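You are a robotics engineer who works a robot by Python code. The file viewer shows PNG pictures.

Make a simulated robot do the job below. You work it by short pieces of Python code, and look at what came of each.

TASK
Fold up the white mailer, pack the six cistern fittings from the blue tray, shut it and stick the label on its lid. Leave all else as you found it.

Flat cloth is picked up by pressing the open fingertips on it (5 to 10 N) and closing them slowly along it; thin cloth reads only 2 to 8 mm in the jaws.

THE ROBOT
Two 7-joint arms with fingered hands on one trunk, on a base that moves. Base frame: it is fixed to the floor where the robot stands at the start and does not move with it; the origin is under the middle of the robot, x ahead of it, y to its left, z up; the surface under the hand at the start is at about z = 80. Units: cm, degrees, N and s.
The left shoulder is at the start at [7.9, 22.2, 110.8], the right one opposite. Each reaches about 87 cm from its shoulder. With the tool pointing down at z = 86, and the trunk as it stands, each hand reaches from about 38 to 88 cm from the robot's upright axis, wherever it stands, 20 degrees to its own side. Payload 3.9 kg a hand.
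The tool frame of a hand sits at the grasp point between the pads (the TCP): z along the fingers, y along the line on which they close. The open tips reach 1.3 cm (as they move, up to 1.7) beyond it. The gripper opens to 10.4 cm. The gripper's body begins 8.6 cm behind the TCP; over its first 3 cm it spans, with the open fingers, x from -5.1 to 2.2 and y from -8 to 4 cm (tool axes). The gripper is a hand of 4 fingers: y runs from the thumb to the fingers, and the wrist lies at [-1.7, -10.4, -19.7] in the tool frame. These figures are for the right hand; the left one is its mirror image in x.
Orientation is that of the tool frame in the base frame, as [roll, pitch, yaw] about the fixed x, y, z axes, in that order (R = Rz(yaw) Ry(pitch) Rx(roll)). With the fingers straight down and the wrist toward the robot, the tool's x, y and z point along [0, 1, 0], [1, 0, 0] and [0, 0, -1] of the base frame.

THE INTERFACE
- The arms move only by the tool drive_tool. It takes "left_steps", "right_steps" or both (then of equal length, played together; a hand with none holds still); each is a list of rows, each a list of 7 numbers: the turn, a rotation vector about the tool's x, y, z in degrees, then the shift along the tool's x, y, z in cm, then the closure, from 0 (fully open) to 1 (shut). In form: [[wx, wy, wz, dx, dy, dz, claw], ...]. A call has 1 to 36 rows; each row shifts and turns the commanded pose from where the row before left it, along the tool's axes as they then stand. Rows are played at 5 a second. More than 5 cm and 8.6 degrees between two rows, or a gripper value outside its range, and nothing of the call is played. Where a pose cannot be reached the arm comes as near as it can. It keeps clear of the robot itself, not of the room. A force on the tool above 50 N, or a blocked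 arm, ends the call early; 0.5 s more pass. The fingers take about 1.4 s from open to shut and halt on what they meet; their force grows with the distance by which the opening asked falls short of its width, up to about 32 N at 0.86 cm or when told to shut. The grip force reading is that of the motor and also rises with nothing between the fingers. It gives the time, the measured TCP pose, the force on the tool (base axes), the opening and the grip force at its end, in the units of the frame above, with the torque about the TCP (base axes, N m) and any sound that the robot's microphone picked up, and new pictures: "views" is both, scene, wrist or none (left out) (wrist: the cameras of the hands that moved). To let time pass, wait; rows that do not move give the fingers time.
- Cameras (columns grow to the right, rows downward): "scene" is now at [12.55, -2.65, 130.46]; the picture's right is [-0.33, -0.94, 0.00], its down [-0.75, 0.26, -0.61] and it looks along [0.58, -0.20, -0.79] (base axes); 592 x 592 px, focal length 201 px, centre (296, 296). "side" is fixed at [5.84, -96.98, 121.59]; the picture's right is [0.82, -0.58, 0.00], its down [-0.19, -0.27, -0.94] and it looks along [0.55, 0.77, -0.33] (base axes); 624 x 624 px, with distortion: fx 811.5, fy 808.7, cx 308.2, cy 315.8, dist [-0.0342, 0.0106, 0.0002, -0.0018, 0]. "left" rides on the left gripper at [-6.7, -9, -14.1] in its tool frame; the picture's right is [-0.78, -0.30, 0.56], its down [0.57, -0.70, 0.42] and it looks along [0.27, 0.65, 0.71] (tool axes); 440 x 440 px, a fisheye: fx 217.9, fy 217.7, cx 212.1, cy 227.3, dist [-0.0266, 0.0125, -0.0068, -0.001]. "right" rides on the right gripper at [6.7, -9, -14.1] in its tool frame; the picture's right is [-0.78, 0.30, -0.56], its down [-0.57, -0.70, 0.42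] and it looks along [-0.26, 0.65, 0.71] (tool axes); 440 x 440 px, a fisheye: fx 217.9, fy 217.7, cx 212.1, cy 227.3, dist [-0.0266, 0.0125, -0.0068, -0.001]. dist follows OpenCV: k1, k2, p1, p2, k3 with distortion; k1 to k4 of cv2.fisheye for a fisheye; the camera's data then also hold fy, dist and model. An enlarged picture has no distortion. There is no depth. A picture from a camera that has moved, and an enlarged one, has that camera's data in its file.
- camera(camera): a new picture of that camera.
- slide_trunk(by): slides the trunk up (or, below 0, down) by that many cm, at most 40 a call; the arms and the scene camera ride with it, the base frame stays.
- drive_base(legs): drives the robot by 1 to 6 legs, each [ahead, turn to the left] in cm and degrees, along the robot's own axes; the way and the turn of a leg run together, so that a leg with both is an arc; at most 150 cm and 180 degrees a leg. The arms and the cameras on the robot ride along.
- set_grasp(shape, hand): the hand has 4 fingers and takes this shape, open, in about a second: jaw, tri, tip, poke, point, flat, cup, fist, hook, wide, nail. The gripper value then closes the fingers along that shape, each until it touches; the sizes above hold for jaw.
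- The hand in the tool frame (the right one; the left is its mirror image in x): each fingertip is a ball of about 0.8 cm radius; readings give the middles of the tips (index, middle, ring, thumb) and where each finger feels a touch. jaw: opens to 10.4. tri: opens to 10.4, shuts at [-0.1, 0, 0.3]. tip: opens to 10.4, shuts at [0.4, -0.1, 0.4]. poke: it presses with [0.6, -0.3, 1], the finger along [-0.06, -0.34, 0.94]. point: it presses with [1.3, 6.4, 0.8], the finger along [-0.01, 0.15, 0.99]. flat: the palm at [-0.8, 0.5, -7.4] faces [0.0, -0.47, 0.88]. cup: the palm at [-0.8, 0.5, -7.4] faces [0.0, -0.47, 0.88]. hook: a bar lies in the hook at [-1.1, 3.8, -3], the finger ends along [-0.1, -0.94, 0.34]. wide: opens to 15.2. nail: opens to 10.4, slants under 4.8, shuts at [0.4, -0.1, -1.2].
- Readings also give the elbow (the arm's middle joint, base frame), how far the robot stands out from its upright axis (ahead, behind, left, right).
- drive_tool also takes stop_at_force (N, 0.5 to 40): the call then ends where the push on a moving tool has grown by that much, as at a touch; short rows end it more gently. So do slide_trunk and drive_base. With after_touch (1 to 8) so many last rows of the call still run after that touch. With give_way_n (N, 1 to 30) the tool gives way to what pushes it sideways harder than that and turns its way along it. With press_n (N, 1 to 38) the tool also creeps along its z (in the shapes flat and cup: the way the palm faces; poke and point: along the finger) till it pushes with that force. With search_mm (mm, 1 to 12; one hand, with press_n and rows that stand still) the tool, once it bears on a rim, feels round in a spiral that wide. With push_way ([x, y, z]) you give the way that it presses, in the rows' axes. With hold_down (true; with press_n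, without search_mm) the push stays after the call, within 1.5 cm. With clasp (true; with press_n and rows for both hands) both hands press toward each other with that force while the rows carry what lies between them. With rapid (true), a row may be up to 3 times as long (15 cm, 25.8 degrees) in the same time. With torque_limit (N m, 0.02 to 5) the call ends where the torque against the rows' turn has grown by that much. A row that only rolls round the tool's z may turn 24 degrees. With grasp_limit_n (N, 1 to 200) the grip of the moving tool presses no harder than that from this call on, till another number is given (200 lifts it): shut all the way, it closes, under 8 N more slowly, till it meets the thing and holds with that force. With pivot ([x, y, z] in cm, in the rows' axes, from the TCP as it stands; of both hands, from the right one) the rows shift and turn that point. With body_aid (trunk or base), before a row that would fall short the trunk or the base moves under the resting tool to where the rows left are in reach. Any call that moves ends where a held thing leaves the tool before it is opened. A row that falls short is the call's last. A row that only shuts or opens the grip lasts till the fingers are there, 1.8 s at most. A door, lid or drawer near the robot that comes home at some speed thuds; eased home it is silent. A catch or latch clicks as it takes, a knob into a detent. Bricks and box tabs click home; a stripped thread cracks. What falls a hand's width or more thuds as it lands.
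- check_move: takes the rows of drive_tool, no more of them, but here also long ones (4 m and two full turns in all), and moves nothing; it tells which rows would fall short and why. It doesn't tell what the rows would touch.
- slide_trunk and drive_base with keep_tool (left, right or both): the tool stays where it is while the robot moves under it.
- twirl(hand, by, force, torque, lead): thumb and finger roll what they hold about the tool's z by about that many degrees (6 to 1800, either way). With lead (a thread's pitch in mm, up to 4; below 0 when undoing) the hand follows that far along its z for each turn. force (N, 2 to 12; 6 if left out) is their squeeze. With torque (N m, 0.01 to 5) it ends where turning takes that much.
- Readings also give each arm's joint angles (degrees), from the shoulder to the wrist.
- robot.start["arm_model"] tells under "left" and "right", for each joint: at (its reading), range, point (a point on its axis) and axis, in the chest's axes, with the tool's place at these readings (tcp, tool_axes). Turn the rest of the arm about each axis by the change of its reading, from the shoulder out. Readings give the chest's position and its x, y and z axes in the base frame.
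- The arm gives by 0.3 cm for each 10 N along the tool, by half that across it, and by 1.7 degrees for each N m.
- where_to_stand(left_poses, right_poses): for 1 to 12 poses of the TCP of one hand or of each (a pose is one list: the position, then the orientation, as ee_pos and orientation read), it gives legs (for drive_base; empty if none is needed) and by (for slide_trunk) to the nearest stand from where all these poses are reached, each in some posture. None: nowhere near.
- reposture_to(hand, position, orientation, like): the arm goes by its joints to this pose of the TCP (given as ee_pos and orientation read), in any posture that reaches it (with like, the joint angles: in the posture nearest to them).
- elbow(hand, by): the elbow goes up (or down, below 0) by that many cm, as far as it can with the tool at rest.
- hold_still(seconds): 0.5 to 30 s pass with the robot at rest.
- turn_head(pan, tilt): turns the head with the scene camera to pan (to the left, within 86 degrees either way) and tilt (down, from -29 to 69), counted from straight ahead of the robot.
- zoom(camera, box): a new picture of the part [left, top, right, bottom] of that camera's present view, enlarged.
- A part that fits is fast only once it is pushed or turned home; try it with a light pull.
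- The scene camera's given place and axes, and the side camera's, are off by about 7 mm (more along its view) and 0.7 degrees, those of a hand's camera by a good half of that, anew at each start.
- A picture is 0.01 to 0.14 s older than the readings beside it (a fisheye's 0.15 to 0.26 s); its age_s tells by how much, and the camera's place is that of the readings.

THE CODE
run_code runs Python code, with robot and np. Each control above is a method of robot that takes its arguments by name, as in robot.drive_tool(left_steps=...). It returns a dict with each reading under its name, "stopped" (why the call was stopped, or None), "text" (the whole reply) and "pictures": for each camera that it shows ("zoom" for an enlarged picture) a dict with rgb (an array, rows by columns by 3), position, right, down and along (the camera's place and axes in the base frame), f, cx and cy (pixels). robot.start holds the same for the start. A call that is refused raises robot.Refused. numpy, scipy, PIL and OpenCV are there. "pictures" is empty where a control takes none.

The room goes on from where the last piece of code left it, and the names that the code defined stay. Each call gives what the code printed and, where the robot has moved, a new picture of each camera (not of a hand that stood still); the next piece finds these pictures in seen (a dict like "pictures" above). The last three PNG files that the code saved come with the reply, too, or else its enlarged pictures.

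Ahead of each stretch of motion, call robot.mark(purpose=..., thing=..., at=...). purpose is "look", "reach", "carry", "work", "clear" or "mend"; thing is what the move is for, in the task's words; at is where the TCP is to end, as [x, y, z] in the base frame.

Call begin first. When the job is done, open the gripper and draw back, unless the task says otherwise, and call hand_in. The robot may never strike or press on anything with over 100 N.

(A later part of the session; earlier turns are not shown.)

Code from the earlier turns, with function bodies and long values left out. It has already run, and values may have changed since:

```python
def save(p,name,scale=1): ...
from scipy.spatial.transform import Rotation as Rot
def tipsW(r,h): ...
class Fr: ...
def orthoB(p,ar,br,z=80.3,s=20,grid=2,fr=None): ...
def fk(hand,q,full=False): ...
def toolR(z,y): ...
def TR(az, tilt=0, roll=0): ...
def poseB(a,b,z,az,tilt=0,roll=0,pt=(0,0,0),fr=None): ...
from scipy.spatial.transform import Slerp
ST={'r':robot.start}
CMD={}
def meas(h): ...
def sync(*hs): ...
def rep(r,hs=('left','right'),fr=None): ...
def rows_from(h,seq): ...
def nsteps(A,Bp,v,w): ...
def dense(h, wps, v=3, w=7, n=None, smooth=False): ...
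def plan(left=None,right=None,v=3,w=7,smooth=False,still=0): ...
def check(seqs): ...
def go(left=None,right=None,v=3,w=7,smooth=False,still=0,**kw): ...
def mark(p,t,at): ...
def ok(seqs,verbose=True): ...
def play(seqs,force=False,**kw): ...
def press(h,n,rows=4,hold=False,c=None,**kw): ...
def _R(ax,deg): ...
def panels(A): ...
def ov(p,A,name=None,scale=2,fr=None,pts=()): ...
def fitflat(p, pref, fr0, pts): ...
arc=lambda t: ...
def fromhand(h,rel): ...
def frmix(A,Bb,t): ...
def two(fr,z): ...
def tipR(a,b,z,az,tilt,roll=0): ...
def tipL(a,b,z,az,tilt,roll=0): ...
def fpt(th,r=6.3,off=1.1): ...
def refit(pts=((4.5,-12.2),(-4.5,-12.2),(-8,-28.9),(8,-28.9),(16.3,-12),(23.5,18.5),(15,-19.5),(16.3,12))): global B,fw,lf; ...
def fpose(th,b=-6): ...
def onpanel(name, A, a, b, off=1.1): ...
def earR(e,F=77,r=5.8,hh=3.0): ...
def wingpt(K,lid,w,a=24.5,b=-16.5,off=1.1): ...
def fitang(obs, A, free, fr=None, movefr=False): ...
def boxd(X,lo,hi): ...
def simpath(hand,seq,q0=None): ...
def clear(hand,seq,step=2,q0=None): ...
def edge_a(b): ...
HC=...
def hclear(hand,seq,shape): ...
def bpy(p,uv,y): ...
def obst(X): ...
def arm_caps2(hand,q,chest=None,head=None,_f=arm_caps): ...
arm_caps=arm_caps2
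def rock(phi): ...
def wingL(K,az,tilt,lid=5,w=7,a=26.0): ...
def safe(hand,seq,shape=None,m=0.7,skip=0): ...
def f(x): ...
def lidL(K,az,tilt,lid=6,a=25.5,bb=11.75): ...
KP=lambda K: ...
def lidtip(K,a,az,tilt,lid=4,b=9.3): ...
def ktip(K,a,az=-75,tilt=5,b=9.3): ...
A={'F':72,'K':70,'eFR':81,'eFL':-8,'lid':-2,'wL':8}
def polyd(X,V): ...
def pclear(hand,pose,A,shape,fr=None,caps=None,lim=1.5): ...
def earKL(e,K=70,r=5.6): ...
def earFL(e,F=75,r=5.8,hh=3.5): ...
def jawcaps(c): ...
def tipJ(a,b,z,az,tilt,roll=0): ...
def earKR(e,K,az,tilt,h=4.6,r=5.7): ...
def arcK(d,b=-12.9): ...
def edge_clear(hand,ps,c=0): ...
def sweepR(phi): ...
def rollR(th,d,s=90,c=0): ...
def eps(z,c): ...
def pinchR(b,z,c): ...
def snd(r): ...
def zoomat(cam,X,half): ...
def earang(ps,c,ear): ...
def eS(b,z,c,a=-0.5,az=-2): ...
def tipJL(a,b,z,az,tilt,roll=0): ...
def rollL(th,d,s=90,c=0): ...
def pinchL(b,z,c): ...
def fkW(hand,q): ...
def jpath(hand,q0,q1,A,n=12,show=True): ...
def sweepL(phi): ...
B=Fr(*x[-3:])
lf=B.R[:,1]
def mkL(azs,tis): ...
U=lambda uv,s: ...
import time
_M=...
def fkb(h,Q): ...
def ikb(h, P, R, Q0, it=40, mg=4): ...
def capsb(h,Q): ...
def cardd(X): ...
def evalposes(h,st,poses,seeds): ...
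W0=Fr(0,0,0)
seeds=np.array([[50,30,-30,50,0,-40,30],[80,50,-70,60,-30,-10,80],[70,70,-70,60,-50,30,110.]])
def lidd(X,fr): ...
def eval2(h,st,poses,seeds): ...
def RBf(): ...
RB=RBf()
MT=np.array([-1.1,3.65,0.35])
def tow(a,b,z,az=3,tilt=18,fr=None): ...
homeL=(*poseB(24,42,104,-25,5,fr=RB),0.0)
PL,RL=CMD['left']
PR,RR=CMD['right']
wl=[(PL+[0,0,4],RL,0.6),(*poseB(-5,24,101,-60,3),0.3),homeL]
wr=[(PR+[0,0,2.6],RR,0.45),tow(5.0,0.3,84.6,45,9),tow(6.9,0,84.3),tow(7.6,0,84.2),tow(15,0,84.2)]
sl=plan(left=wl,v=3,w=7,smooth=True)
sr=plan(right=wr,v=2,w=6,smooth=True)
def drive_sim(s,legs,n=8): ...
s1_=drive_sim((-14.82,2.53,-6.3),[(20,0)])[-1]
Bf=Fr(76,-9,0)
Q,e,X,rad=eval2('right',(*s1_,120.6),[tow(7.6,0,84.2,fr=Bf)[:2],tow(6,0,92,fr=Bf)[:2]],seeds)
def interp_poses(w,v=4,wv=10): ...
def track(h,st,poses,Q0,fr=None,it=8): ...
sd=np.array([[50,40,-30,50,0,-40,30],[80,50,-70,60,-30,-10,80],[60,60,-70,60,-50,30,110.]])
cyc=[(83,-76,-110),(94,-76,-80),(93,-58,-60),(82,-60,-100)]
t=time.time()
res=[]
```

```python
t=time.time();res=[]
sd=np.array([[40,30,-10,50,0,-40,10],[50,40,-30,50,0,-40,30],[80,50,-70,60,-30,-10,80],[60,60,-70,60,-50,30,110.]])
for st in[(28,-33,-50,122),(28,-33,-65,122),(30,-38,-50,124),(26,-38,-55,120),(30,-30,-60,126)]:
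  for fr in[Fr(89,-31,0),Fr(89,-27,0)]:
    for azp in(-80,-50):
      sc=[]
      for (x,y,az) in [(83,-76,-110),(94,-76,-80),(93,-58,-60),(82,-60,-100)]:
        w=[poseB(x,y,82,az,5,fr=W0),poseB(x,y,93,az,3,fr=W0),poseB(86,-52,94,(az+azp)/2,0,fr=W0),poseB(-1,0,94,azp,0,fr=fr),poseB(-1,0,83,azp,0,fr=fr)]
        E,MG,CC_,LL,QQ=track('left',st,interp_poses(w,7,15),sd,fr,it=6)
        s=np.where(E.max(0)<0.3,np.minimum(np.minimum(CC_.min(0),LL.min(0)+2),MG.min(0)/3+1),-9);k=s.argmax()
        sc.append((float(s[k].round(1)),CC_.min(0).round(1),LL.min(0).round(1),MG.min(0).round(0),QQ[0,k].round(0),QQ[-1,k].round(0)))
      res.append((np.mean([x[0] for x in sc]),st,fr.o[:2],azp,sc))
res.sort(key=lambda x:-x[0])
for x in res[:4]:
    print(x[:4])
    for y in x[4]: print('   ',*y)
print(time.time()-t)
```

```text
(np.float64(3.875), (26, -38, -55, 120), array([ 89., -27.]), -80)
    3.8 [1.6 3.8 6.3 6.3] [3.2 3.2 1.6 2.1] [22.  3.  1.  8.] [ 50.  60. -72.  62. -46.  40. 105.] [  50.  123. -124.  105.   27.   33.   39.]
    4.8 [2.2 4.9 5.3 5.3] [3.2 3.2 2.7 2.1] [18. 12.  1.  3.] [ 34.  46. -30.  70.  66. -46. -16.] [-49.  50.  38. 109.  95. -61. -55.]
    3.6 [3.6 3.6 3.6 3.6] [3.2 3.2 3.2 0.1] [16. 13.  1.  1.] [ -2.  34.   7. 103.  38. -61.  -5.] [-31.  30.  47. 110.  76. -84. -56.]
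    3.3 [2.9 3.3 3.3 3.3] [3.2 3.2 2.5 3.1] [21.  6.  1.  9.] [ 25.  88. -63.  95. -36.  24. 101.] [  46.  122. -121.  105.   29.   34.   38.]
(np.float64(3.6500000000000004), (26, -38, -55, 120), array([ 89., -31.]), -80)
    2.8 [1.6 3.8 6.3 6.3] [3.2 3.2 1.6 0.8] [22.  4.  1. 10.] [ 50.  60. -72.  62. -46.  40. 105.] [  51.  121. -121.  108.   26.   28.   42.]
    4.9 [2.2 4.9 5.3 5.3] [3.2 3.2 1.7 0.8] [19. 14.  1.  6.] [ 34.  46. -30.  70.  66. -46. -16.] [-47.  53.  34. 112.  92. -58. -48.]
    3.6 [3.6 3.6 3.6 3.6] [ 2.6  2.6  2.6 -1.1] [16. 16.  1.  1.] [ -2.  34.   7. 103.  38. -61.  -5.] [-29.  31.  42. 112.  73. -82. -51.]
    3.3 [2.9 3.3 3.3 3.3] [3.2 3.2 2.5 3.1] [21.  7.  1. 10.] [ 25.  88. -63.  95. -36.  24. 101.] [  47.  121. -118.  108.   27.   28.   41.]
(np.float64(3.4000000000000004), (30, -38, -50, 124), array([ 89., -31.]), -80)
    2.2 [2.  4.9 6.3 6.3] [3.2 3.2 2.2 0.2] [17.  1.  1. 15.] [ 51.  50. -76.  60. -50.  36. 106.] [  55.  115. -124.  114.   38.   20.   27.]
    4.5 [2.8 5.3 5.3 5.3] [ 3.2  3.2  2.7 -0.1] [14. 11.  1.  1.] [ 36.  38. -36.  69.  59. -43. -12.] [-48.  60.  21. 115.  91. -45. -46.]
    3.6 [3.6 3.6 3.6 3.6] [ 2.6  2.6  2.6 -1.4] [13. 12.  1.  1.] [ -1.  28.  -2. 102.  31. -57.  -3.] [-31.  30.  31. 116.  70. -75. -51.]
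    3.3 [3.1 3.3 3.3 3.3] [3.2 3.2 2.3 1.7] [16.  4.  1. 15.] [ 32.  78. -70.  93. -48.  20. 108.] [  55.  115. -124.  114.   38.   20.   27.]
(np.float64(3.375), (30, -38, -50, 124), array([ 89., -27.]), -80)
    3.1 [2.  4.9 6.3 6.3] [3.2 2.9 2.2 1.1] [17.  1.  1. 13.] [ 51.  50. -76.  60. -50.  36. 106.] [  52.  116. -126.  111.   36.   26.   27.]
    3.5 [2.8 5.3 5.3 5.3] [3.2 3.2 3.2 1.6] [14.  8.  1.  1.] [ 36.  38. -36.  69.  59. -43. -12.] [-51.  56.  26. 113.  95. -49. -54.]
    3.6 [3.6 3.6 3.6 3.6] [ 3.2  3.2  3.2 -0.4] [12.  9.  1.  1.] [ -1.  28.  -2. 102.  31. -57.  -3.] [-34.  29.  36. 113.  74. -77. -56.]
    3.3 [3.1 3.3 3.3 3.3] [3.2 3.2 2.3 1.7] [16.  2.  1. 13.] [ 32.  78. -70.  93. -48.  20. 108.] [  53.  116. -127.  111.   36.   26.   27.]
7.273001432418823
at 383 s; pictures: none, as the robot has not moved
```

```python
homeL=(*poseB(34,45.5,104,-27,3,fr=RB),0.0)
st0=(-14.82,2.53,-6.3,120.6)
sd=np.array([[10,30,10,100,40,-60,0],[0,50,-10,100,50,-50,0],[20,70,-50,100,0,-20,60],[20,20,0,100,10,-70,20.],[-10,60,0,100,80,-40,-20.]])
Q,e,X,rad=eval2('left',st0,[homeL[:2]],sd);print(Q[0].round(0),e.round(1))
lift=(PL+[0,0,5]+2*lf,RL)
qa=simpath('left',[lift])[-1][1];print(qa.round(0))
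for k in(0,1): jpath('left',qa,Q[0,k],A,n=8)
# Cartesian alternative
wl=[(PL+[0,0,4],RL,0.6),(*poseB(-5,24,100,-62,3),0.3),homeL]
sl=plan(left=wl,v=3,w=7,smooth=True);print(safe('left',sl['left'],'jaw'),ok(sl))
# check of the pick stance from these postures
for st in[(27,-34,-68,120.6),(27,-36,-75,120.6),(28,-32,-75,120.6)]:
    print(st)
    for (x,y,az,ti) in [(83,-76,-120,10),(94,-76,-95,10),(93,-58,-90,0),(82,-60,-110,5)]:
        R_=Fr(*st[:3]);w=[poseB(34,45.5,104,-27,3,fr=R_),poseB(x,y,95,az,ti,fr=W0),poseB(x,y,82,az,ti,fr=W0)]
        E,MG,CC_,LL,QQ=track('left',st,interp_poses(w,6,12),Q[0],Fr(77.5,-10,0),it=6)
        print('  ',(x,y),E.max(0).round(1),'card',CC_.min(0).round(1),'lid',LL.min(0).round(1),'jm',MG.min(0).round(0))
```

```text
[[ -22.   41.   53.  135.   86.  -97.  -21.]
 [ -44.   55.   58.  134.   97.  -76.  -21.]
 [  67.  143. -101.  118.  -29.   42.  107.]
 [ -12.   34.   53.  136.   79. -108.  -22.]
 [ -52.   59.   61.  134.  101.  -70.  -22.]] [[0.  0.  1.9 0.  0. ]]
[ 71.  69. -84.  97. -55.  46. 119.]
0.0 [-1.  16.3 94.2] z axis [-0.   -0.02 -1.  ] {} arm-box 6.4 {}
0.12 [  1.9   6.7 105. ] z axis [ 0.19 -0.49 -0.85] {} arm-box 7.6 {'tuck': (3.9, 3, 0)}
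0.25 [  7.4   6.7 116. ] z axis [ 0.44 -0.68 -0.59] {} arm-box 10.0 {'tuck': (2.5, 6, 0)}
0.38 [ 13.4  14.5 121.8] z axis [ 0.65 -0.6  -0.46] {} arm-box 15.5 {}
0.5 [ 16.7  25.8 121. ] z axis [ 0.74 -0.42 -0.53] {} arm-box 20.4 {}
0.62 [ 15.1  36.5 115.9] z axis [ 0.65 -0.27 -0.71] {} arm-box 25.1 {}
0.75 [  8.6  44.8 109.9] z axis [ 0.45 -0.19 -0.87] {} arm-box 31.1 {}
0.88 [ -1.4  50.5 105.5] z axis [ 0.23 -0.13 -0.97] {} arm-box 39.2 {}
1.0 [-13.6  54.3 103.6] z axis [ 0.04 -0.03 -1.  ] {} arm-box 46.3 {}
0.0 [-1.  16.3 94.2] z axis [-0.   -0.02 -1.  ] {} arm-box 6.4 {}
0.12 [  1.5   8.7 103.4] z axis [ 0.14 -0.48 -0.87] {} arm-box 8.3 {'tuck': (3.9, 3, 0)}
0.25 [  7.2  10.1 112.2] z axis [ 0.36 -0.68 -0.64] {} arm-box 10.5 {'tuck': (3.6, 6, 0)}
0.38 [ 13.   18.6 116.2] z axis [ 0.58 -0.62 -0.52] {} arm-box 16.7 {}
0.5 [ 15.6  30.1 114.8] z axis [ 0.68 -0.45 -0.58] {} arm-box 20.9 {}
0.62 [ 13.3  40.7 110.3] z axis [ 0.61 -0.29 -0.73] {} arm-box 26.1 {}
0.75 [  6.6  48.3 105.9] z axis [ 0.44 -0.19 -0.88] {} arm-box 33.1 {}
0.88 [ -2.9  52.7 103.5] z axis [ 0.23 -0.12 -0.97] {} arm-box 41.0 {}
1.0 [-13.6  54.3 103.6] z axis [ 0.04 -0.03 -1.  ] {} arm-box 46.3 {}
left clearance {} max ik err 0.1 end q [  69.  146. -101.  121.  -30.   42.  107.]
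left hand clearance {}
check: left hand would fall short: row 17 (row 17: joint 2 at its end (1 is at the shoulder); short by 2.5 cm and 2.0 degrees; another posture of the arm reaches the last pose; with body_aid the robot looks for a place from which the rows are in reach)
left 
True False
(27, -34, -68, 120.6)
   (83, -76) [0.  0.  0.7 0.  0. ] card [3.7 6.  7.8 1.8 6.5] lid [5.2 1.7 7.8 4.1 3.8] jm [ 9. 10.  1.  7. 10.]
   (94, -76) [0.  0.  0.7 0.  0. ] card [5.4 7.7 9.7 3.3 8.3] lid [4.3 1.7 7.8 4.2 3.5] jm [ 9. 10.  1.  7. 10.]
   (93, -58) [0.  0.  0.7 0.  0. ] card [9.4 9.4 9.7 8.2 9.4] lid [3.5 1.5 5.7 2.6 1. ] jm [ 9. 10.  1.  7. 10.]
   (82, -60) [0.  0.  0.7 0.  0. ] card [4.4 5.7 5.7 3.4 5.7] lid [3.2 3.6 6.6 1.7 2.6] jm [ 9. 10.  1.  7. 10.]
(27, -36, -75, 120.6)
   (83, -76) [0.  0.  0.7 0.  0. ] card [3.2 5.9 6.9 1.1 6.7] lid [ 6.8  3.3 13.4  5.7  3.9] jm [ 9. 10.  1.  7. 10.]
   (94, -76) [0.  0.  0.7 0.  0. ] card [4.7 7.5 7.6 2.1 7.5] lid [ 6.3  2.9 13.2  5.7  3.8] jm [ 9. 10.  1.  7. 10.]
   (93, -58) [0.  0.  0.7 0.  0. ] card [7.5 7.5 7.6 6.5 7.5] lid [4.3 2.6 8.  4.  3.2] jm [ 9. 10.  1.  7. 10.]
   (82, -60) [0.  0.  0.7 0.  0. ] card [3.6 5.3 5.7 2.6 5.7] lid [3.4 5.7 8.  3.7 5.2] jm [ 9. 10.  1.  7. 10.]
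(28, -32, -75, 120.6)
   (83, -76) [0.  0.  0.7 0.  0. ] card [4.1 6.6 7.4 2.2 7.3] lid [ 4.8  0.7 10.7  4.3  3.1] jm [ 9. 10.  1.  7. 10.]
   (94, -76) [0.  0.  0.7 0.  0. ] card [6.  8.3 8.4 3.8 8.3] lid [ 4.1  0.8 10.7  4.3  3.4] jm [ 9. 10.  1.  7. 10.]
   (93, -58) [0.  0.  0.7 0.  0. ] card [8.3 8.3 8.4 8.2 8.3] lid [3.2 1.  7.1 2.2 0.7] jm [ 9. 10.  1.  7. 10.]
   (82, -60) [0.  0.  0.7 0.  0. ] card [4.3 5.7 5.7 3.4 5.7] lid [2.7 3.6 7.8 1.5 2.7] jm [ 9. 10.  1.  7. 10.]
at 383 s; pictures: scene, side
```

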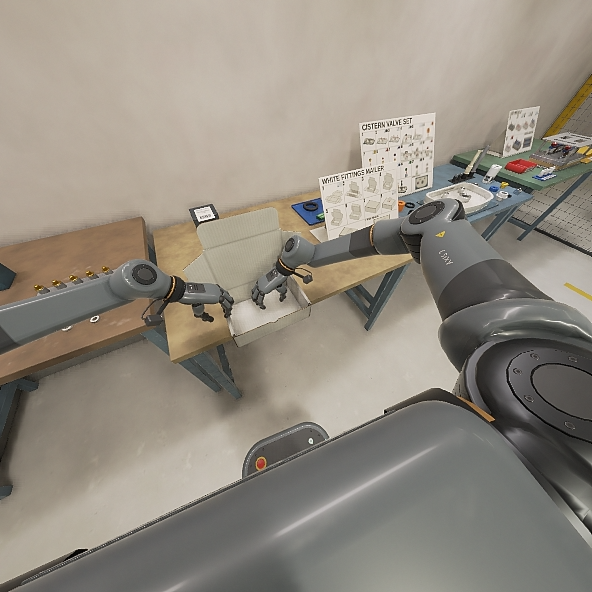

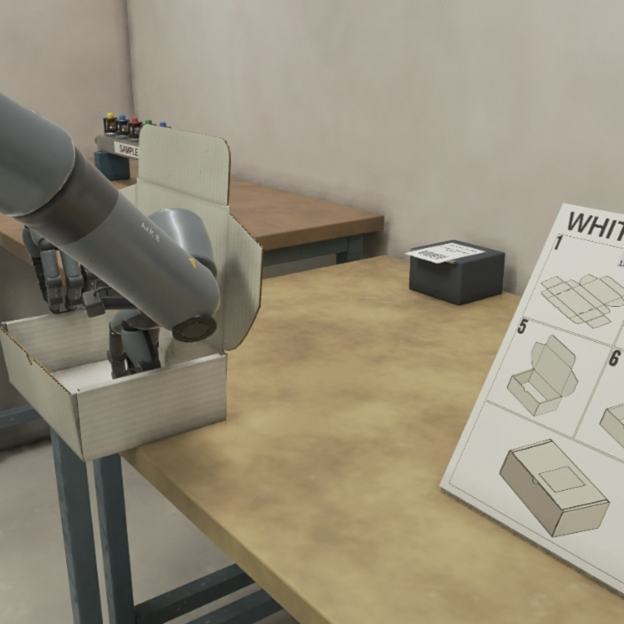

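```python
homeL=(*poseB(46,40,103,-30,3,fr=RB),0.0)
wl=[(PL+[0,0,4],RL,0.6),(*poseB(-3,24,99,-62,3),0.3),homeL]
sl=plan(left=wl,v=3,w=7,smooth=True);print(safe('left',sl['left'],'jaw'),ok(sl));qh=simpath('left',sl['left'])[-1][1]
Bp_=Fr(77.5,-8,25)
for hp in(-55,-68):
    st=(27,-34,hp,120.6);R_=Fr(*st[:3]);print(st,R_.w([46,40,0]).round(1))
    for (x,y,az,ti) in [(83,-76,-120,10),(94,-76,-95,10),(93,-58,-90,0),(82,-60,-110,5)]:
        w=[poseB(46,40,103,-30,3,fr=R_),poseB(x,y,95,az,ti,fr=W0),poseB(x,y,82,az,ti,fr=W0)]
        E,MG,CC_,LL,QQ=track('left',st,interp_poses(w,6,12),[qh],Bp_,it=6)
        print('  ',(x,y),E.max(0).round(1),'card',CC_.min(0).round(1),'lid',LL.min(0).round(1),'jm',MG.min(0).round(0),QQ[-1,0].round(0))
for hq in(-15,-5):
    st=(27,-34,hq,120.6);R_=Fr(*st[:3]);print(st,Bp_.l(R_.w([44,36,0])).round(1))
    for b,az in((-6,-70),(5,-70),(0,-30),(0,-90)):
        w=[poseB(44,36,95,-30,3,fr=R_),poseB(-1,b,95,az,0,fr=Bp_),poseB(-1,b,83,az,0,fr=Bp_)]
        E,MG,CC_,LL,QQ=track('left',st,interp_poses(w,6,12),[qh],Bp_,it=6)
        print('  ',(b,az),E.max(0).round(1),'lid',LL.min(0).round(1),'jm',MG.min(0).round(0),QQ[-1,0].round(0))
s1_=drive_sim((-14.82,2.53,-6.3),[(21,0)])[-1]
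Q,e,X,rad=eval2('right',(*s1_,120.6),[tow(7.6,0,84.2,fr=Bp_)[:2],tow(6,0,92,fr=Bp_)[:2]],seeds);print(e.round(1),Q.round(0),(cardd(X)-rad).min(-1).round(1))
```

```text
left clearance {} max ik err 0.0 end q [ 72. 122. -94. 111. -41.  37. 127.]
left hand clearance {}
check: every row is in reach
left 
True True
(27, -34, -55, 120.6) [ 86.2 -48.7   0. ]
   (83, -76) [0.] card [8.4] lid [11.1] jm [24.] [ 60.  52. -90.  50. -19.  46.  82.]
   (94, -76) [0.] card [6.8] lid [11.1] jm [24.] [ 57.  47. -86.  33. -18.  39.  94.]
   (93, -58) [0.] card [11.3] lid [8.] jm [24.] [ 53.  82. -94.  76. -24.  26. 102.]
   (82, -60) [0.] card [5.7] lid [8.7] jm [24.] [ 55.  84. -97.  91. -17.  25.  82.]
(27, -34, -68, 120.6) [ 81.3 -61.7   0. ]
   (83, -76) [0.] card [7.7] lid [17.5] jm [24.] [ 55.  74. -97.  69.  -2.  38.  71.]
   (94, -76) [0.] card [8.3] lid [17.3] jm [24.] [ 50.  73. -91.  57.   3.  29.  82.]
   (93, -58) [0.] card [8.3] lid [12.6] jm [24.] [  57.  100. -113.   90.   15.   20.   69.]
   (82, -60) [0.] card [5.7] lid [14.2] jm [24.] [  65.  101. -121.  105.   19.   21.   49.]
(27, -34, -15, 120.6) [ 0.1 -2.9  0. ]
   (-6, -70) [0.] lid [2.6] jm [25.] [ 51. 100. -97. 110. -48.   7. 128.]
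   (5, -70) [0.1] lid [3.3] jm [1.] [  87.  115. -146.  119.   15.    7.   53.]
   (0, -30) [0.6] lid [3.2] jm [1.] [-55. 140.  -6. 120. -27. -27. 164.]
   (0, -90) [0.] lid [2.3] jm [25.] [  65.  105. -119.  110.   -8.   21.   68.]
(27, -34, -5, 120.6) [-0.7  7.   0. ]
   (-6, -70) [0.] lid [2.] jm [17.] [ 60.  85. -96. 102. -68.  15. 148.]
   (5, -70) [0.] lid [3.2] jm [25.] [  55.  100. -104.  110.  -19.   11.   90.]
   (0, -30) [2.5] lid [3.5] jm [1.] [-65. 146.  12. 116. -16. -24. 152.]
   (0, -90) [0.] lid [1.8] jm [25.] [  60.   91. -102.  101.  -28.   26.   89.]
[[0. 0. 0.]
 [0. 0. 0.]] [[[  47.   11.  -42.   56.   33.  -31.    7.]
  [  71.   25. -102.   52.   12.   -5.   89.]
  [  68.   23.  -89.   39.  -59.   10.  148.]]

 [[  45.   16.  -37.   73.   31.  -44.   11.]
  [  82.   37. -106.   72.   22.  -12.   87.]
  [  87.   35. -111.   58.  -54.    5.  168.]]] [[28.  23.3 20.7]
 [27.6 23.9 21.1]]
at 383 s; pictures: scene, side
```

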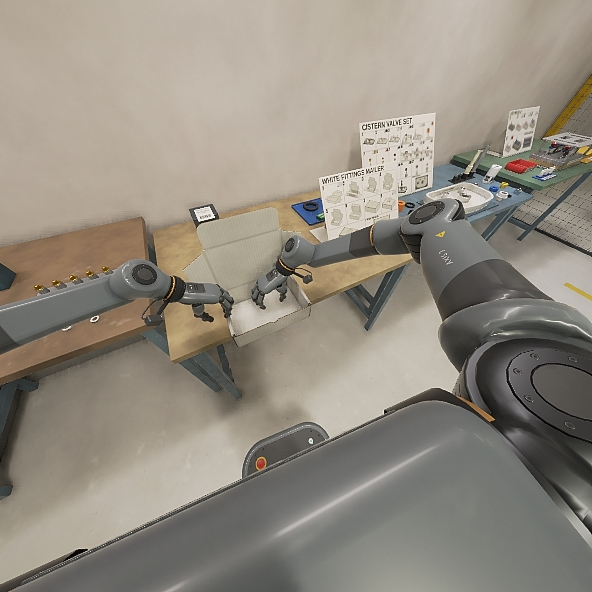

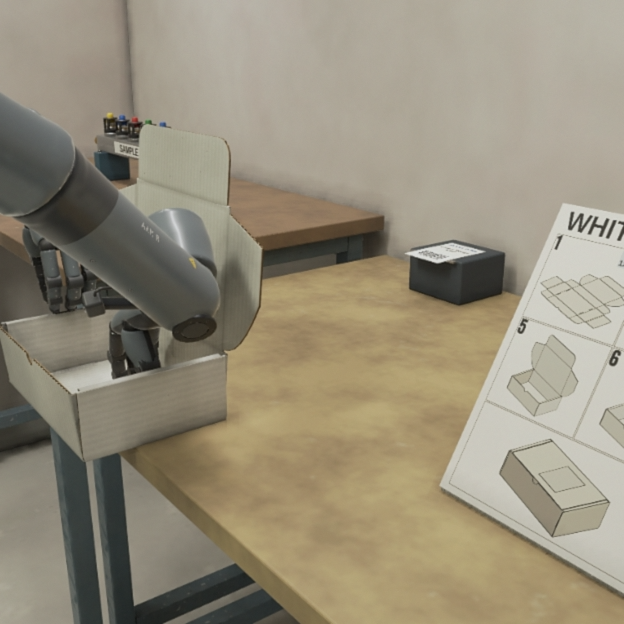

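```python
mark('clear','folded mailer',homeL[0])
r=snd(robot.drive_tool(left_steps=[[0,0,0,0,0,-d,0.72] for d in(0.3,0.4,0.6)],right_steps=[[0,0,0,0,0,-d,0.45] for d in(0.3,0.4,0.6)]));rep(r);sync()
PL,RL=CMD['left'];PR,RR=CMD['right']
wl=[(PL+[0,0,4],RL,0.6),(*poseB(-3,24,99,-62,3),0.3),homeL]
wr=[(PR+[0,0,2.0],RR,0.45),tow(4.8,0.3,84.9,45,9),tow(6.7,0,84.7),tow(7.6,0,84.6),tow(14,0.3,84.6)]
s=plan(left=wl,right=wr,v=1.9,w=6,smooth=True)
if safe('left',s['left'],'jaw') and safe('right',s['right']) and ok(s):
    mark('carry','folded mailer, fully onto the table',wr[-1][0])
    r=snd(play(s));print(B.l(tipsW(r,'right')))
Bg=Fr(*B.w([6.6,0,0])[:2],B.yaw)
zs=zoomat('scene',Bg.w([0,0,86]),90);ov(zs,A,'a.png',1.5,fr=Bg)
```

```text
t 384.6 stopped: None
  left B [-0.86 14.45 89.45] ori [179.8, 0.1, 0.8] F(B) [-1.12 -1.68  0.9 ] w 3.09 gf 0.0 q [ 69  64 -87  94 -58  41 120]
  right B [ 2.17 -3.46 81.55] ori [179.3, 0.3, 175.8] F(B) [-0.99  0.61  6.9 ] w 5.51 gf 0.7 q [  76   51 -110   73  -24   41   82]
  * left_touch [[-1.31, 2.53, 1.34], [1.22, 2.01, 1.29], None, None]
  * right_touch [None, [-0.71, 3.49, 1.26], None, [0.33, -4.05, 1.26]]
  * left joints allow a turn about the tool's z of [310.0, -30.0]
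  * right joints allow a turn about the tool's z of [180.0, -360.0]
left clearance {} max ik err 0.0 end q [ 73. 124. -95. 112. -41.  37. 127.]
left hand clearance {}
right clearance {} max ik err 0.0 end q [  77.   45. -112.   97.    2.  -47.  118.]
check: every row is in reach
left 
t 390.0 stopped: None
  left B [ -1.78  47.42 103.23] ori [177.2, -0.3, 53.8] F(B) [-0.12 -1.1  -0.2 ] w 9.52 gf 0.1 q [ 67 124 -90 112 -40  36 126]
  right B [10.24  1.2  83.57] ori [161.7, -0.4, 93.9] F(B) [-0.6  -0.09  0.2 ] w 5.7 gf 0.1 q [  77   46 -112   97    1  -47  119]
  * left joints allow a turn about the tool's z of [330.0, -20.0]
  * right joints allow a turn about the tool's z of [140.0, -360.0]
    left off by [-0.07  0.07  0.23] 0.4 deg
    right off by [-0.13 -0.01 -0.23] 0.5 deg
[[13.68  2.36 84.37]
 [13.88  0.32 84.33]
 [13.76 -1.96 84.74]
 [ 6.8   1.01 82.17]]
at 391 s; pictures: scene, right, left, side, a.png
```

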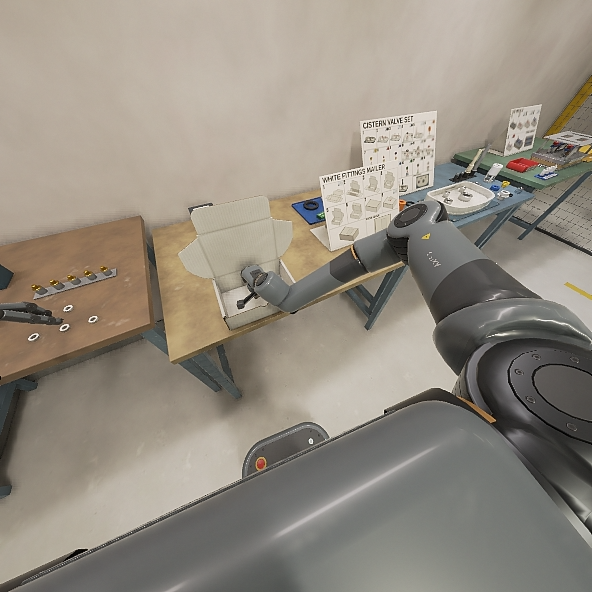

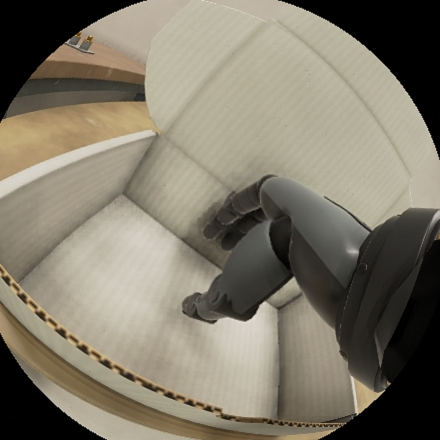

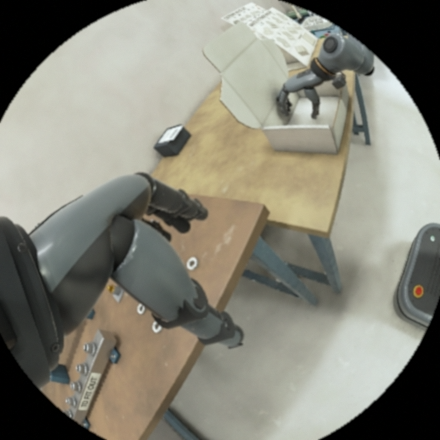

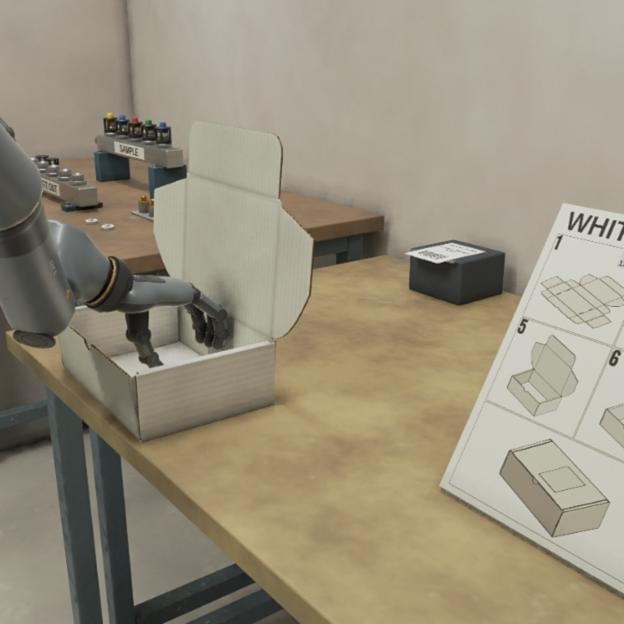

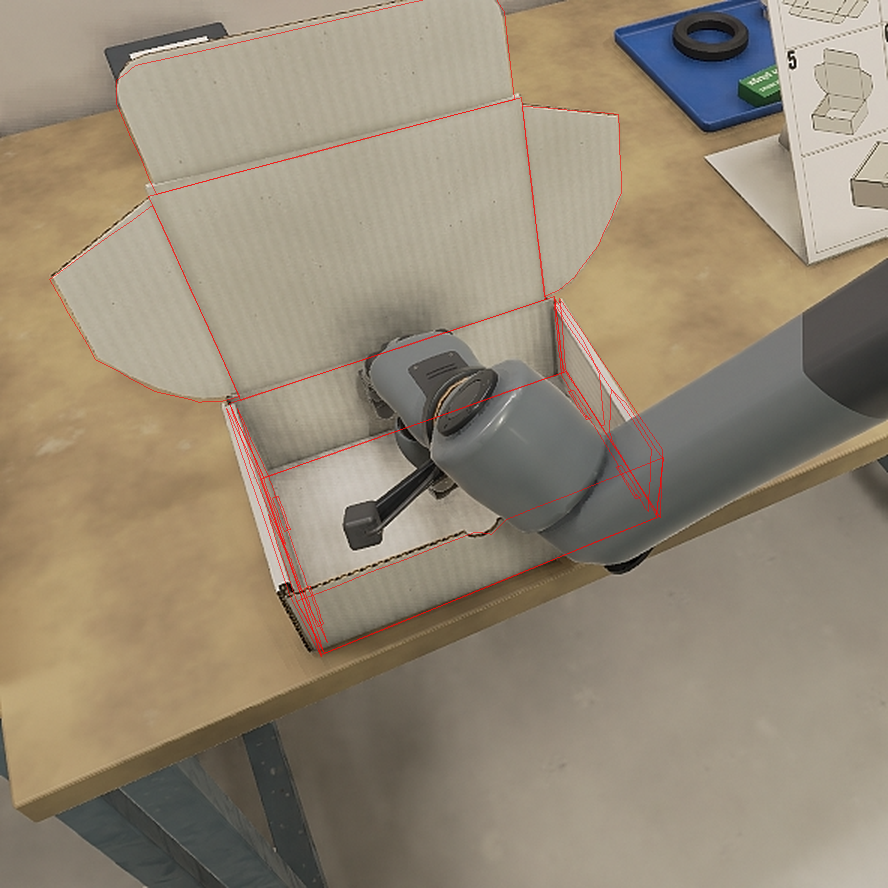

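```python
Bp_=Fr(77.5,-8,25)
mark('carry','folded mailer, to beside the tray',tow(7.6,0,84.6,fr=Bp_)[0])
r=snd(robot.drive_base(legs=[[21,0]]));rep(r);sync();print(r['robot x, y, heading']);RB=RBf()
P,R=CMD['right'];t0=P+R@MT;print(t0)
def towW(x,y,az): return (*poseB(x,y,84.5,az,18,pt=MT,fr=W0),0.45)
t1=Bp_.w([7.6,0,0]);wr=[towW(t0[0]+(t1[0]-t0[0])*k,t0[1]+(t1[1]-t0[1])*k2,az) for k,k2,az in((.3,.22,14),(.65,.6,25),(1,1,28))]
s=plan(right=wr,v=1.2,w=3,smooth=True)
if not r['stopped'] and safe('right',s['right']) and ok(s): r=snd(play(s))
zs=zoomat('scene',Bp_.w([0,0,86]),80);ov(zs,A,'a.png',1.5,fr=Bp_)
zd=zoomat('side',Bp_.w([0,0,92]),150);ov(zd,A,'b.png',1.5,fr=Bp_)
zt=zoomat('scene',np.array([88,-62,82.]),40);save(zt,'c.png',1.6)
```

```text
t 398.6 stopped: None
  left B [ 19.18  44.8  103.07] ori [177.3, -0.2, 53.8] F(B) [-0.1 -0.1  0.6] w 9.52 gf 0.0 q [ 67 124 -90 112 -40  36 126]
  right B [31.2  -1.37 83.56] ori [161.8, -0.5, 94.0] F(B) [ 0.51  0.49 -0.2 ] w 5.71 gf 0.0 q [  77   46 -112   97    1  -47  119]
  * right_touch [None, [-1.21, 5.76, -0.43], None, None]
[6.16, 0.16, -6.2]
[ 72.52 -11.89  84.36]
right clearance {} max ik err 0.0 end q [  74.   27. -106.   52.   -4.   -2.  110.]
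check: every row is in reach
right 
t 402.2 stopped: None
  right B [43.17  3.94 83.66] ori [161.9, 0.2, 117.8] F(B) [-0.3 -0.3  0.7] w 5.65 gf 0.0 q [  74   27 -107   52   -2   -4  108]
  * right_touch [None, [-1.3, 5.6, -0.41], None, None]
  * right joints allow a turn about the tool's z of [90.0, -30.0]
    right off by [ 0.05 -0.06 -0.04] 0.3 deg
at 405 s; pictures: scene, right, left, side, a.png, b.png, c.png
```

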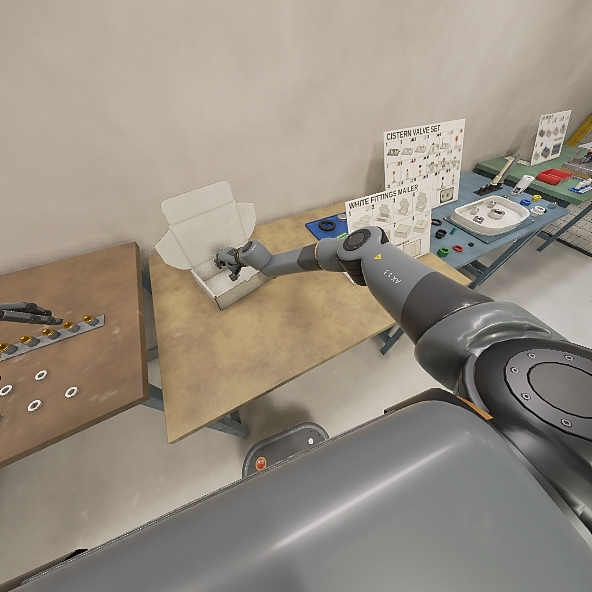

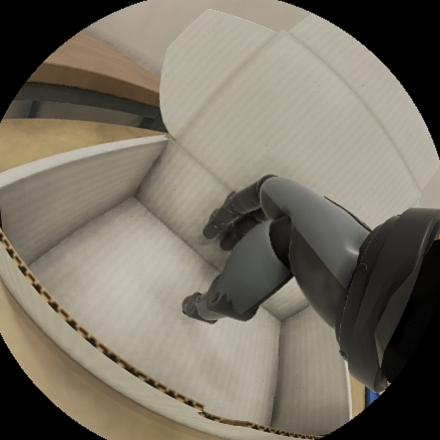

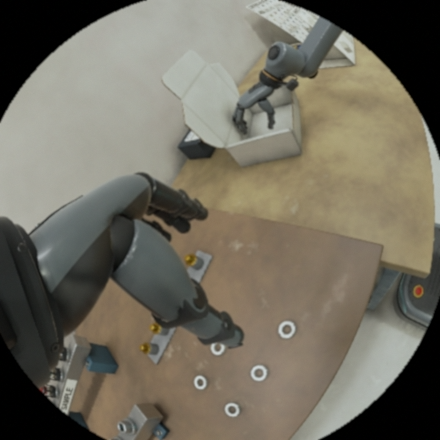

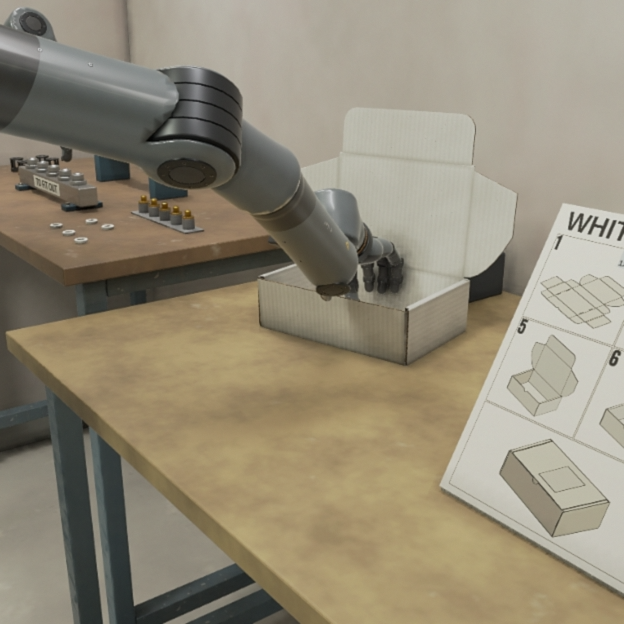

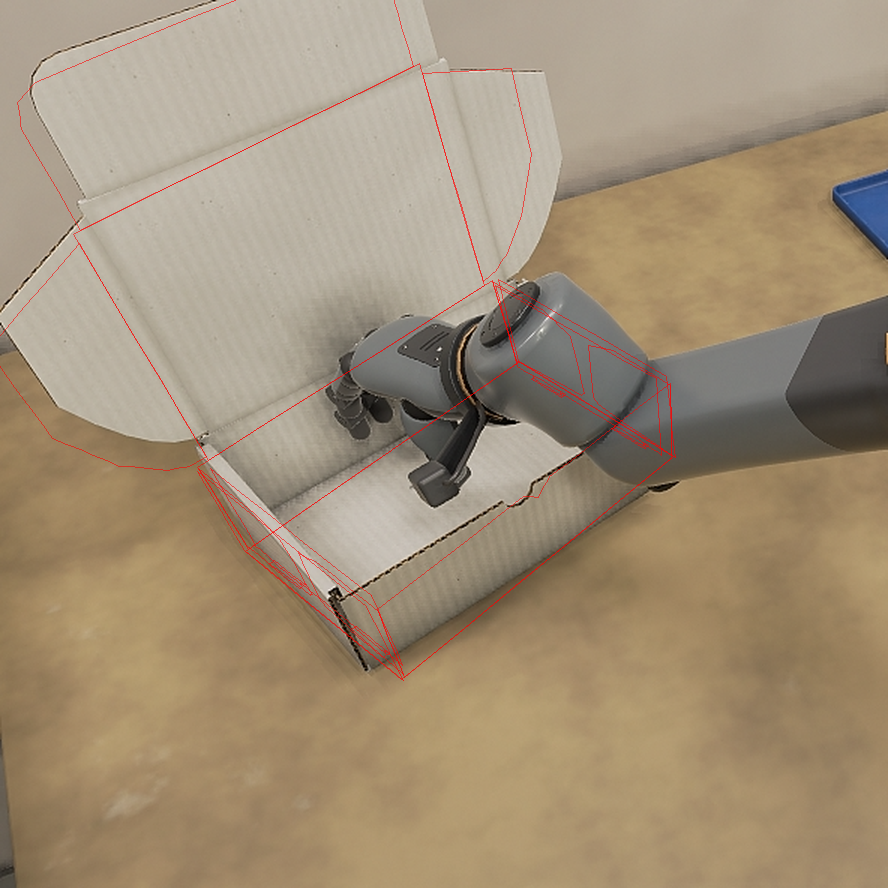

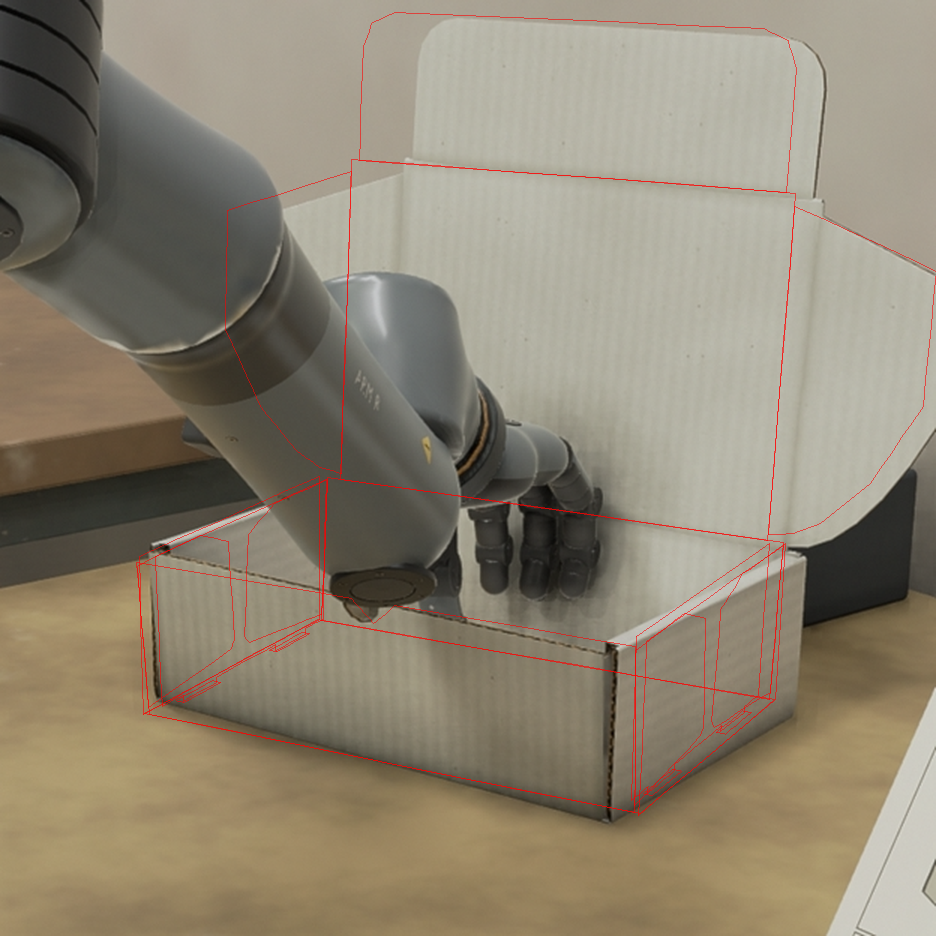

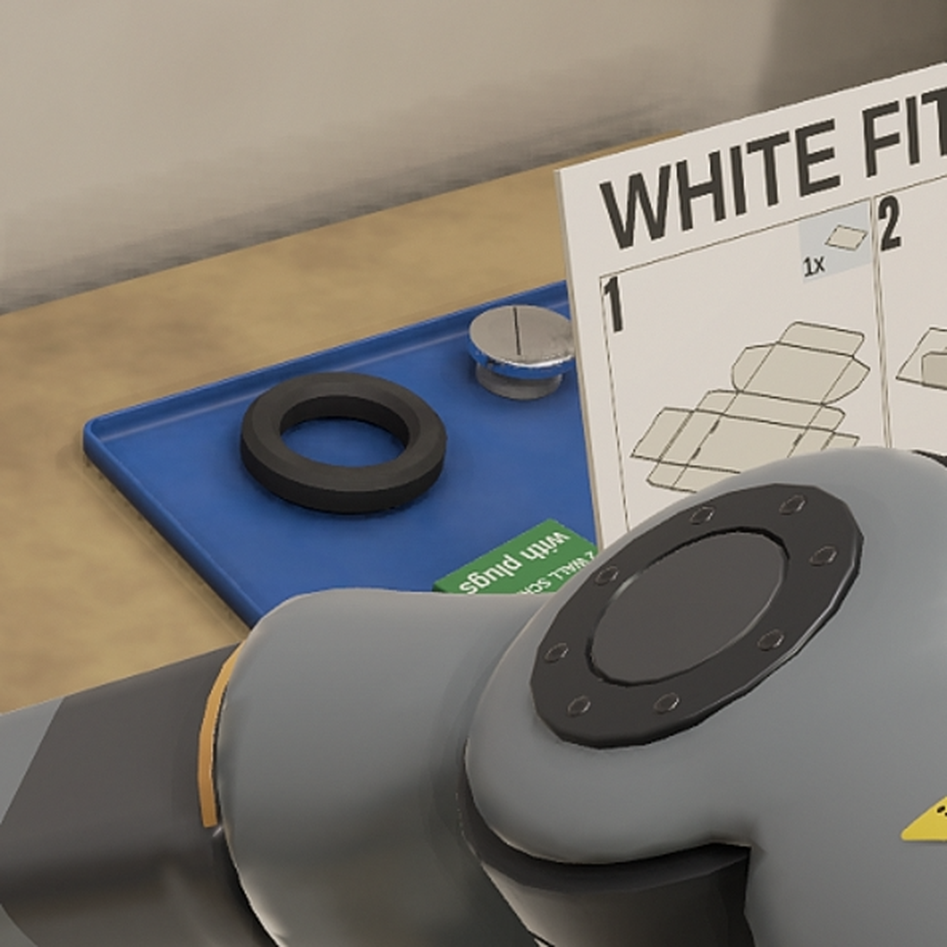

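```python
obs=[(zd,'F',0,(609,820),1.5),(zd,'F',6,(158,699),1.5),(zd,'F',1,(609,643),1.5),(zd,'F',5,(152,553),1.5),(zd,'sR',3,(796,714),1.5),(zd,'sR',2,(805,556),1.5),(zs,'F',5,(341,600),1.5),(zs,'F',6,(368,668),1.5),(zs,'lid',2,(82,204),1.5),(zs,'lid',1,(445,62),1.5),(zd,'lid',2,(407,162),1.5),(zd,'lid',1,(822,204),1.5)]
B=Bp_;x=fitang(obs,A,['F','lid'],movefr=True);B=Fr(*x[-3:]);fw=B.R[:,0];lf=B.R[:,1];A.update(F=x[0],lid=x[1])
_ob0=obst
def obst(X):
    d=_ob0(X);d['lid']=lidonly(X);d['blue']=boxd(X,(48,-200,60),(112,-96,100));return d
def lidonly(X):
    L=B.l(X);return np.minimum(boxd(L,(8.6,-18.7,91),(10.2,18.7,102.5)),boxd(L,(8.6,-12,88),(11,12,112.2)))
sync();PR,RR=CMD['right']
def sweep_clear(hand,q,stances):
    best={}
    for s in stances:
        for n,a,b,rad in arm_caps(hand,q,(s[0],s[1],120.6),s[2]):
            for k,v in obst(np.linspace(a,b,8)).items():
                m=v.min()-rad
                if m<best.get(k,(99,))[0]: best[k]=(round(float(m),1),n)
        Rc=Rot.from_euler('z',s[2],degrees=True).as_matrix();p,R=fk(hand,q);P=Rc@p+[s[0],s[1],120.6];R=Rc@R;sx=np.array([1 if hand=='right' else -1,1,1])
        for a,b,rad in HC['jaw']:
            for k,v in obst(P+(np.linspace(a,b,3)*sx)@R.T).items():
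                m=v.min()-rad
                if m<best.get(k,(99,))[0]: best[k]=(round(float(m),1),'hand')
    return {k:v for k,v in best.items() if v[0]<15}
sts=[(27,-34,h) for h in range(-70,1,10)]
for pk_ in[(30,-46,93,-20,0),(28,-50,95,-40,0),(33,-44,94,10,0),(28,-52,92,0,-5)]:
    w=[(PR+[0,0,3]-2*fw,RR,0.45),(PR+[0,0,11]-7*fw,RR,0.45),(*poseB(52,-25,97,15,10,fr=RB),0.45),(*poseB(*pk_,fr=RB),0.45)]
    s=plan(right=w,v=4,w=8,smooth=True);g=ok(s,False);e,q=simpath('right',s['right'])[-1]
    print(pk_,g,round(e,1),q.round(0),sweep_clear('right',q,sts))
```

```text
{'F': np.float64(85.5), 'lid': np.float64(-0.2)} [78.09 -8.05 17.38] res 0.37
(30, -46, 93, -20, 0) True 0.0 [  41.  146. -105.  141.  -25.  -10.  131.] {'table': (12.1, 'hand'), 'card': (-0.8, 'hand'), 'blue': (4.3, 'hand')}
check: right hand would fall short: row 18, 19, 20 (row 18: joint 2, 4 at its end (1 is at the shoulder); short by 2.9 cm and 5.0 degrees; another posture of the arm reaches the last pose; with body_aid the robot looks for a place from which the rows are in reach)
right 
(28, -50, 95, -40, 0) False 2.1 [  36.  146. -101.  143.   -0.  -23.  126.] {'table': (12.4, 'hand'), 'card': (0.7, 'hand'), 'blue': (-0.7, 'hand')}
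(33, -44, 94, 10, 0) True 0.9 [  80.  146. -116.  143.   87.  -25.   -2.] {'table': (12.9, 'hand'), 'card': (-1.1, 'hand'), 'blue': (3.2, 'hand')}
(28, -52, 92, 0, -5) True 0.0 [  61.  146. -106.  137.  101.  -17.   -9.] {'table': (10.6, 'hand'), 'card': (0.2, 'hand'), 'blue': (0.4, 'hand')}
at 411 s; pictures: scene, side
```

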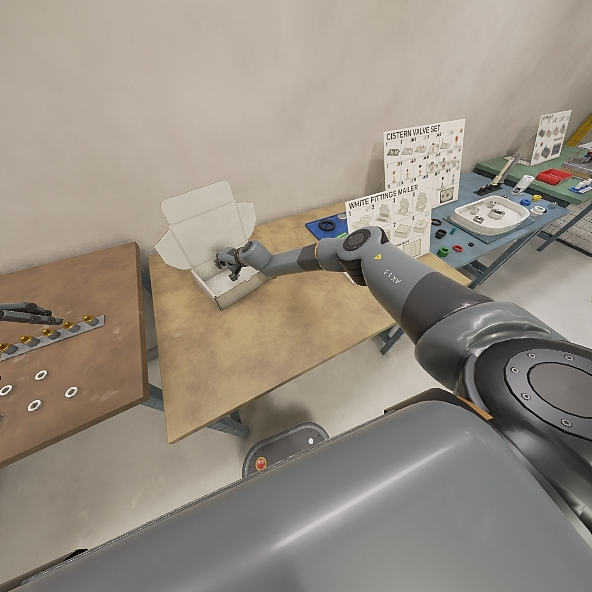

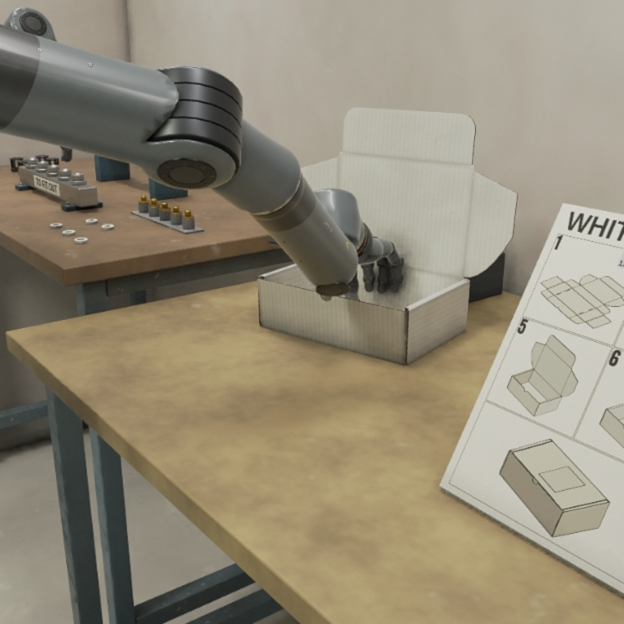

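```python
sts=[(27,-34,h) for h in range(-70,-4,8)]+[(27,-34,-5)]
for pk_ in[(30,-3,97,85,45),(32,-2,96,75,30),(34,-5,93,70,15),(30,0,100,90,60),(36,-8,92,60,5)]:
    w=[(PR+[0,0,3]-2*fw,RR,0.45),(PR+[0,0,11]-7*fw,RR,0.45),(*poseB(50,-6,96,45,20,fr=RB),0.45),(*poseB(*pk_,fr=RB),0.45)]
    s=plan(right=w,v=4,w=8,smooth=True);g=ok(s,False);e,q=simpath('right',s['right'])[-1]
    print(pk_,g,round(e,1),q.round(0),sweep_clear('right',q,sts))
ql=np.array(ST['r']['left_joint angles'])
from scipy.optimize import least_squares as lsq
s0=ST['r']['robot x, y, heading']
def legs_to(s0,tg,L1=0):
    f=lambda x:np.array(drive_sim(s0,[(L1,x[0]),(x[1],x[2])])[-1])-tg
    x=lsq(f,[-50,40,0]).x;return [[L1,x[0]],[x[1],x[2]]]
for tg in[(27,-34,-52)]:
  for L1 in(0,6):
    lg=legs_to(s0,tg,L1);path=drive_sim(s0,lg);print(np.round(lg,1),sweep_clear('left',ql,path))
    print([np.round(Fr(*p).w([46,40,0])[:2]).tolist() for p in path[::2]])
    print('leg clearance',min(np.linalg.norm(np.maximum(np.abs(Fr(*p).l([36.4,16.8,0])[:2])-[17,13.5],0))-7.5 for p in path).round(1))
```

```text
(30, -3, 97, 85, 45) True 0.0 [ -6.  74. -40. 134. -31.  31.  69.] {'table': (12.1, 'hand'), 'card': (6.5, 'hand')}
(32, -2, 96, 75, 30) True 0.0 [ 23.  85. -64. 140. -41.   7.  92.] {'table': (12.4, 'hand'), 'card': (3.9, 'hand')}
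(34, -5, 93, 70, 15) True 0.0 [  83.   88. -123.  141.  -34.   -4.   98.] {'table': (10.8, 'hand'), 'card': (-0.0, 'hand')}
(30, 0, 100, 90, 60) True 0.0 [ -5.  59. -40. 127. -30.  42.  67.] {'table': (10.8, 'wrist'), 'card': (4.1, 'wrist')}
(36, -8, 92, 60, 5) True 0.0 [ 108.   82. -146.  143.  -12.  -14.   91.] {'table': (10.8, 'hand'), 'card': (-1.1, 'hand')}
[[  0.  -59. ]
 [ 40.1  13.2]] {'brown': (14.2, 'hand'), 'card': (4.3, 'hand'), 'lid': (7.8, 'wrist')}
[[60.0, 28.0], [66.0, 14.0], [67.0, -2.0], [64.0, -17.0], [65.0, -28.0], [71.0, -33.0], [77.0, -38.0], [83.0, -43.0]]
leg clearance 5.5
[[  6.  -65.3]
 [ 34.9  19.5]] {'brown': (14.2, 'hand'), 'card': (0.6, 'hand'), 'lid': (7.1, 'hand')}
[[61.0, 27.0], [68.0, 10.0], [70.0, -8.0], [67.0, -26.0], [66.0, -36.0], [72.0, -40.0], [77.0, -42.0], [84.0, -45.0]]
leg clearance 5.0
at 420 s; pictures: scene, side
```

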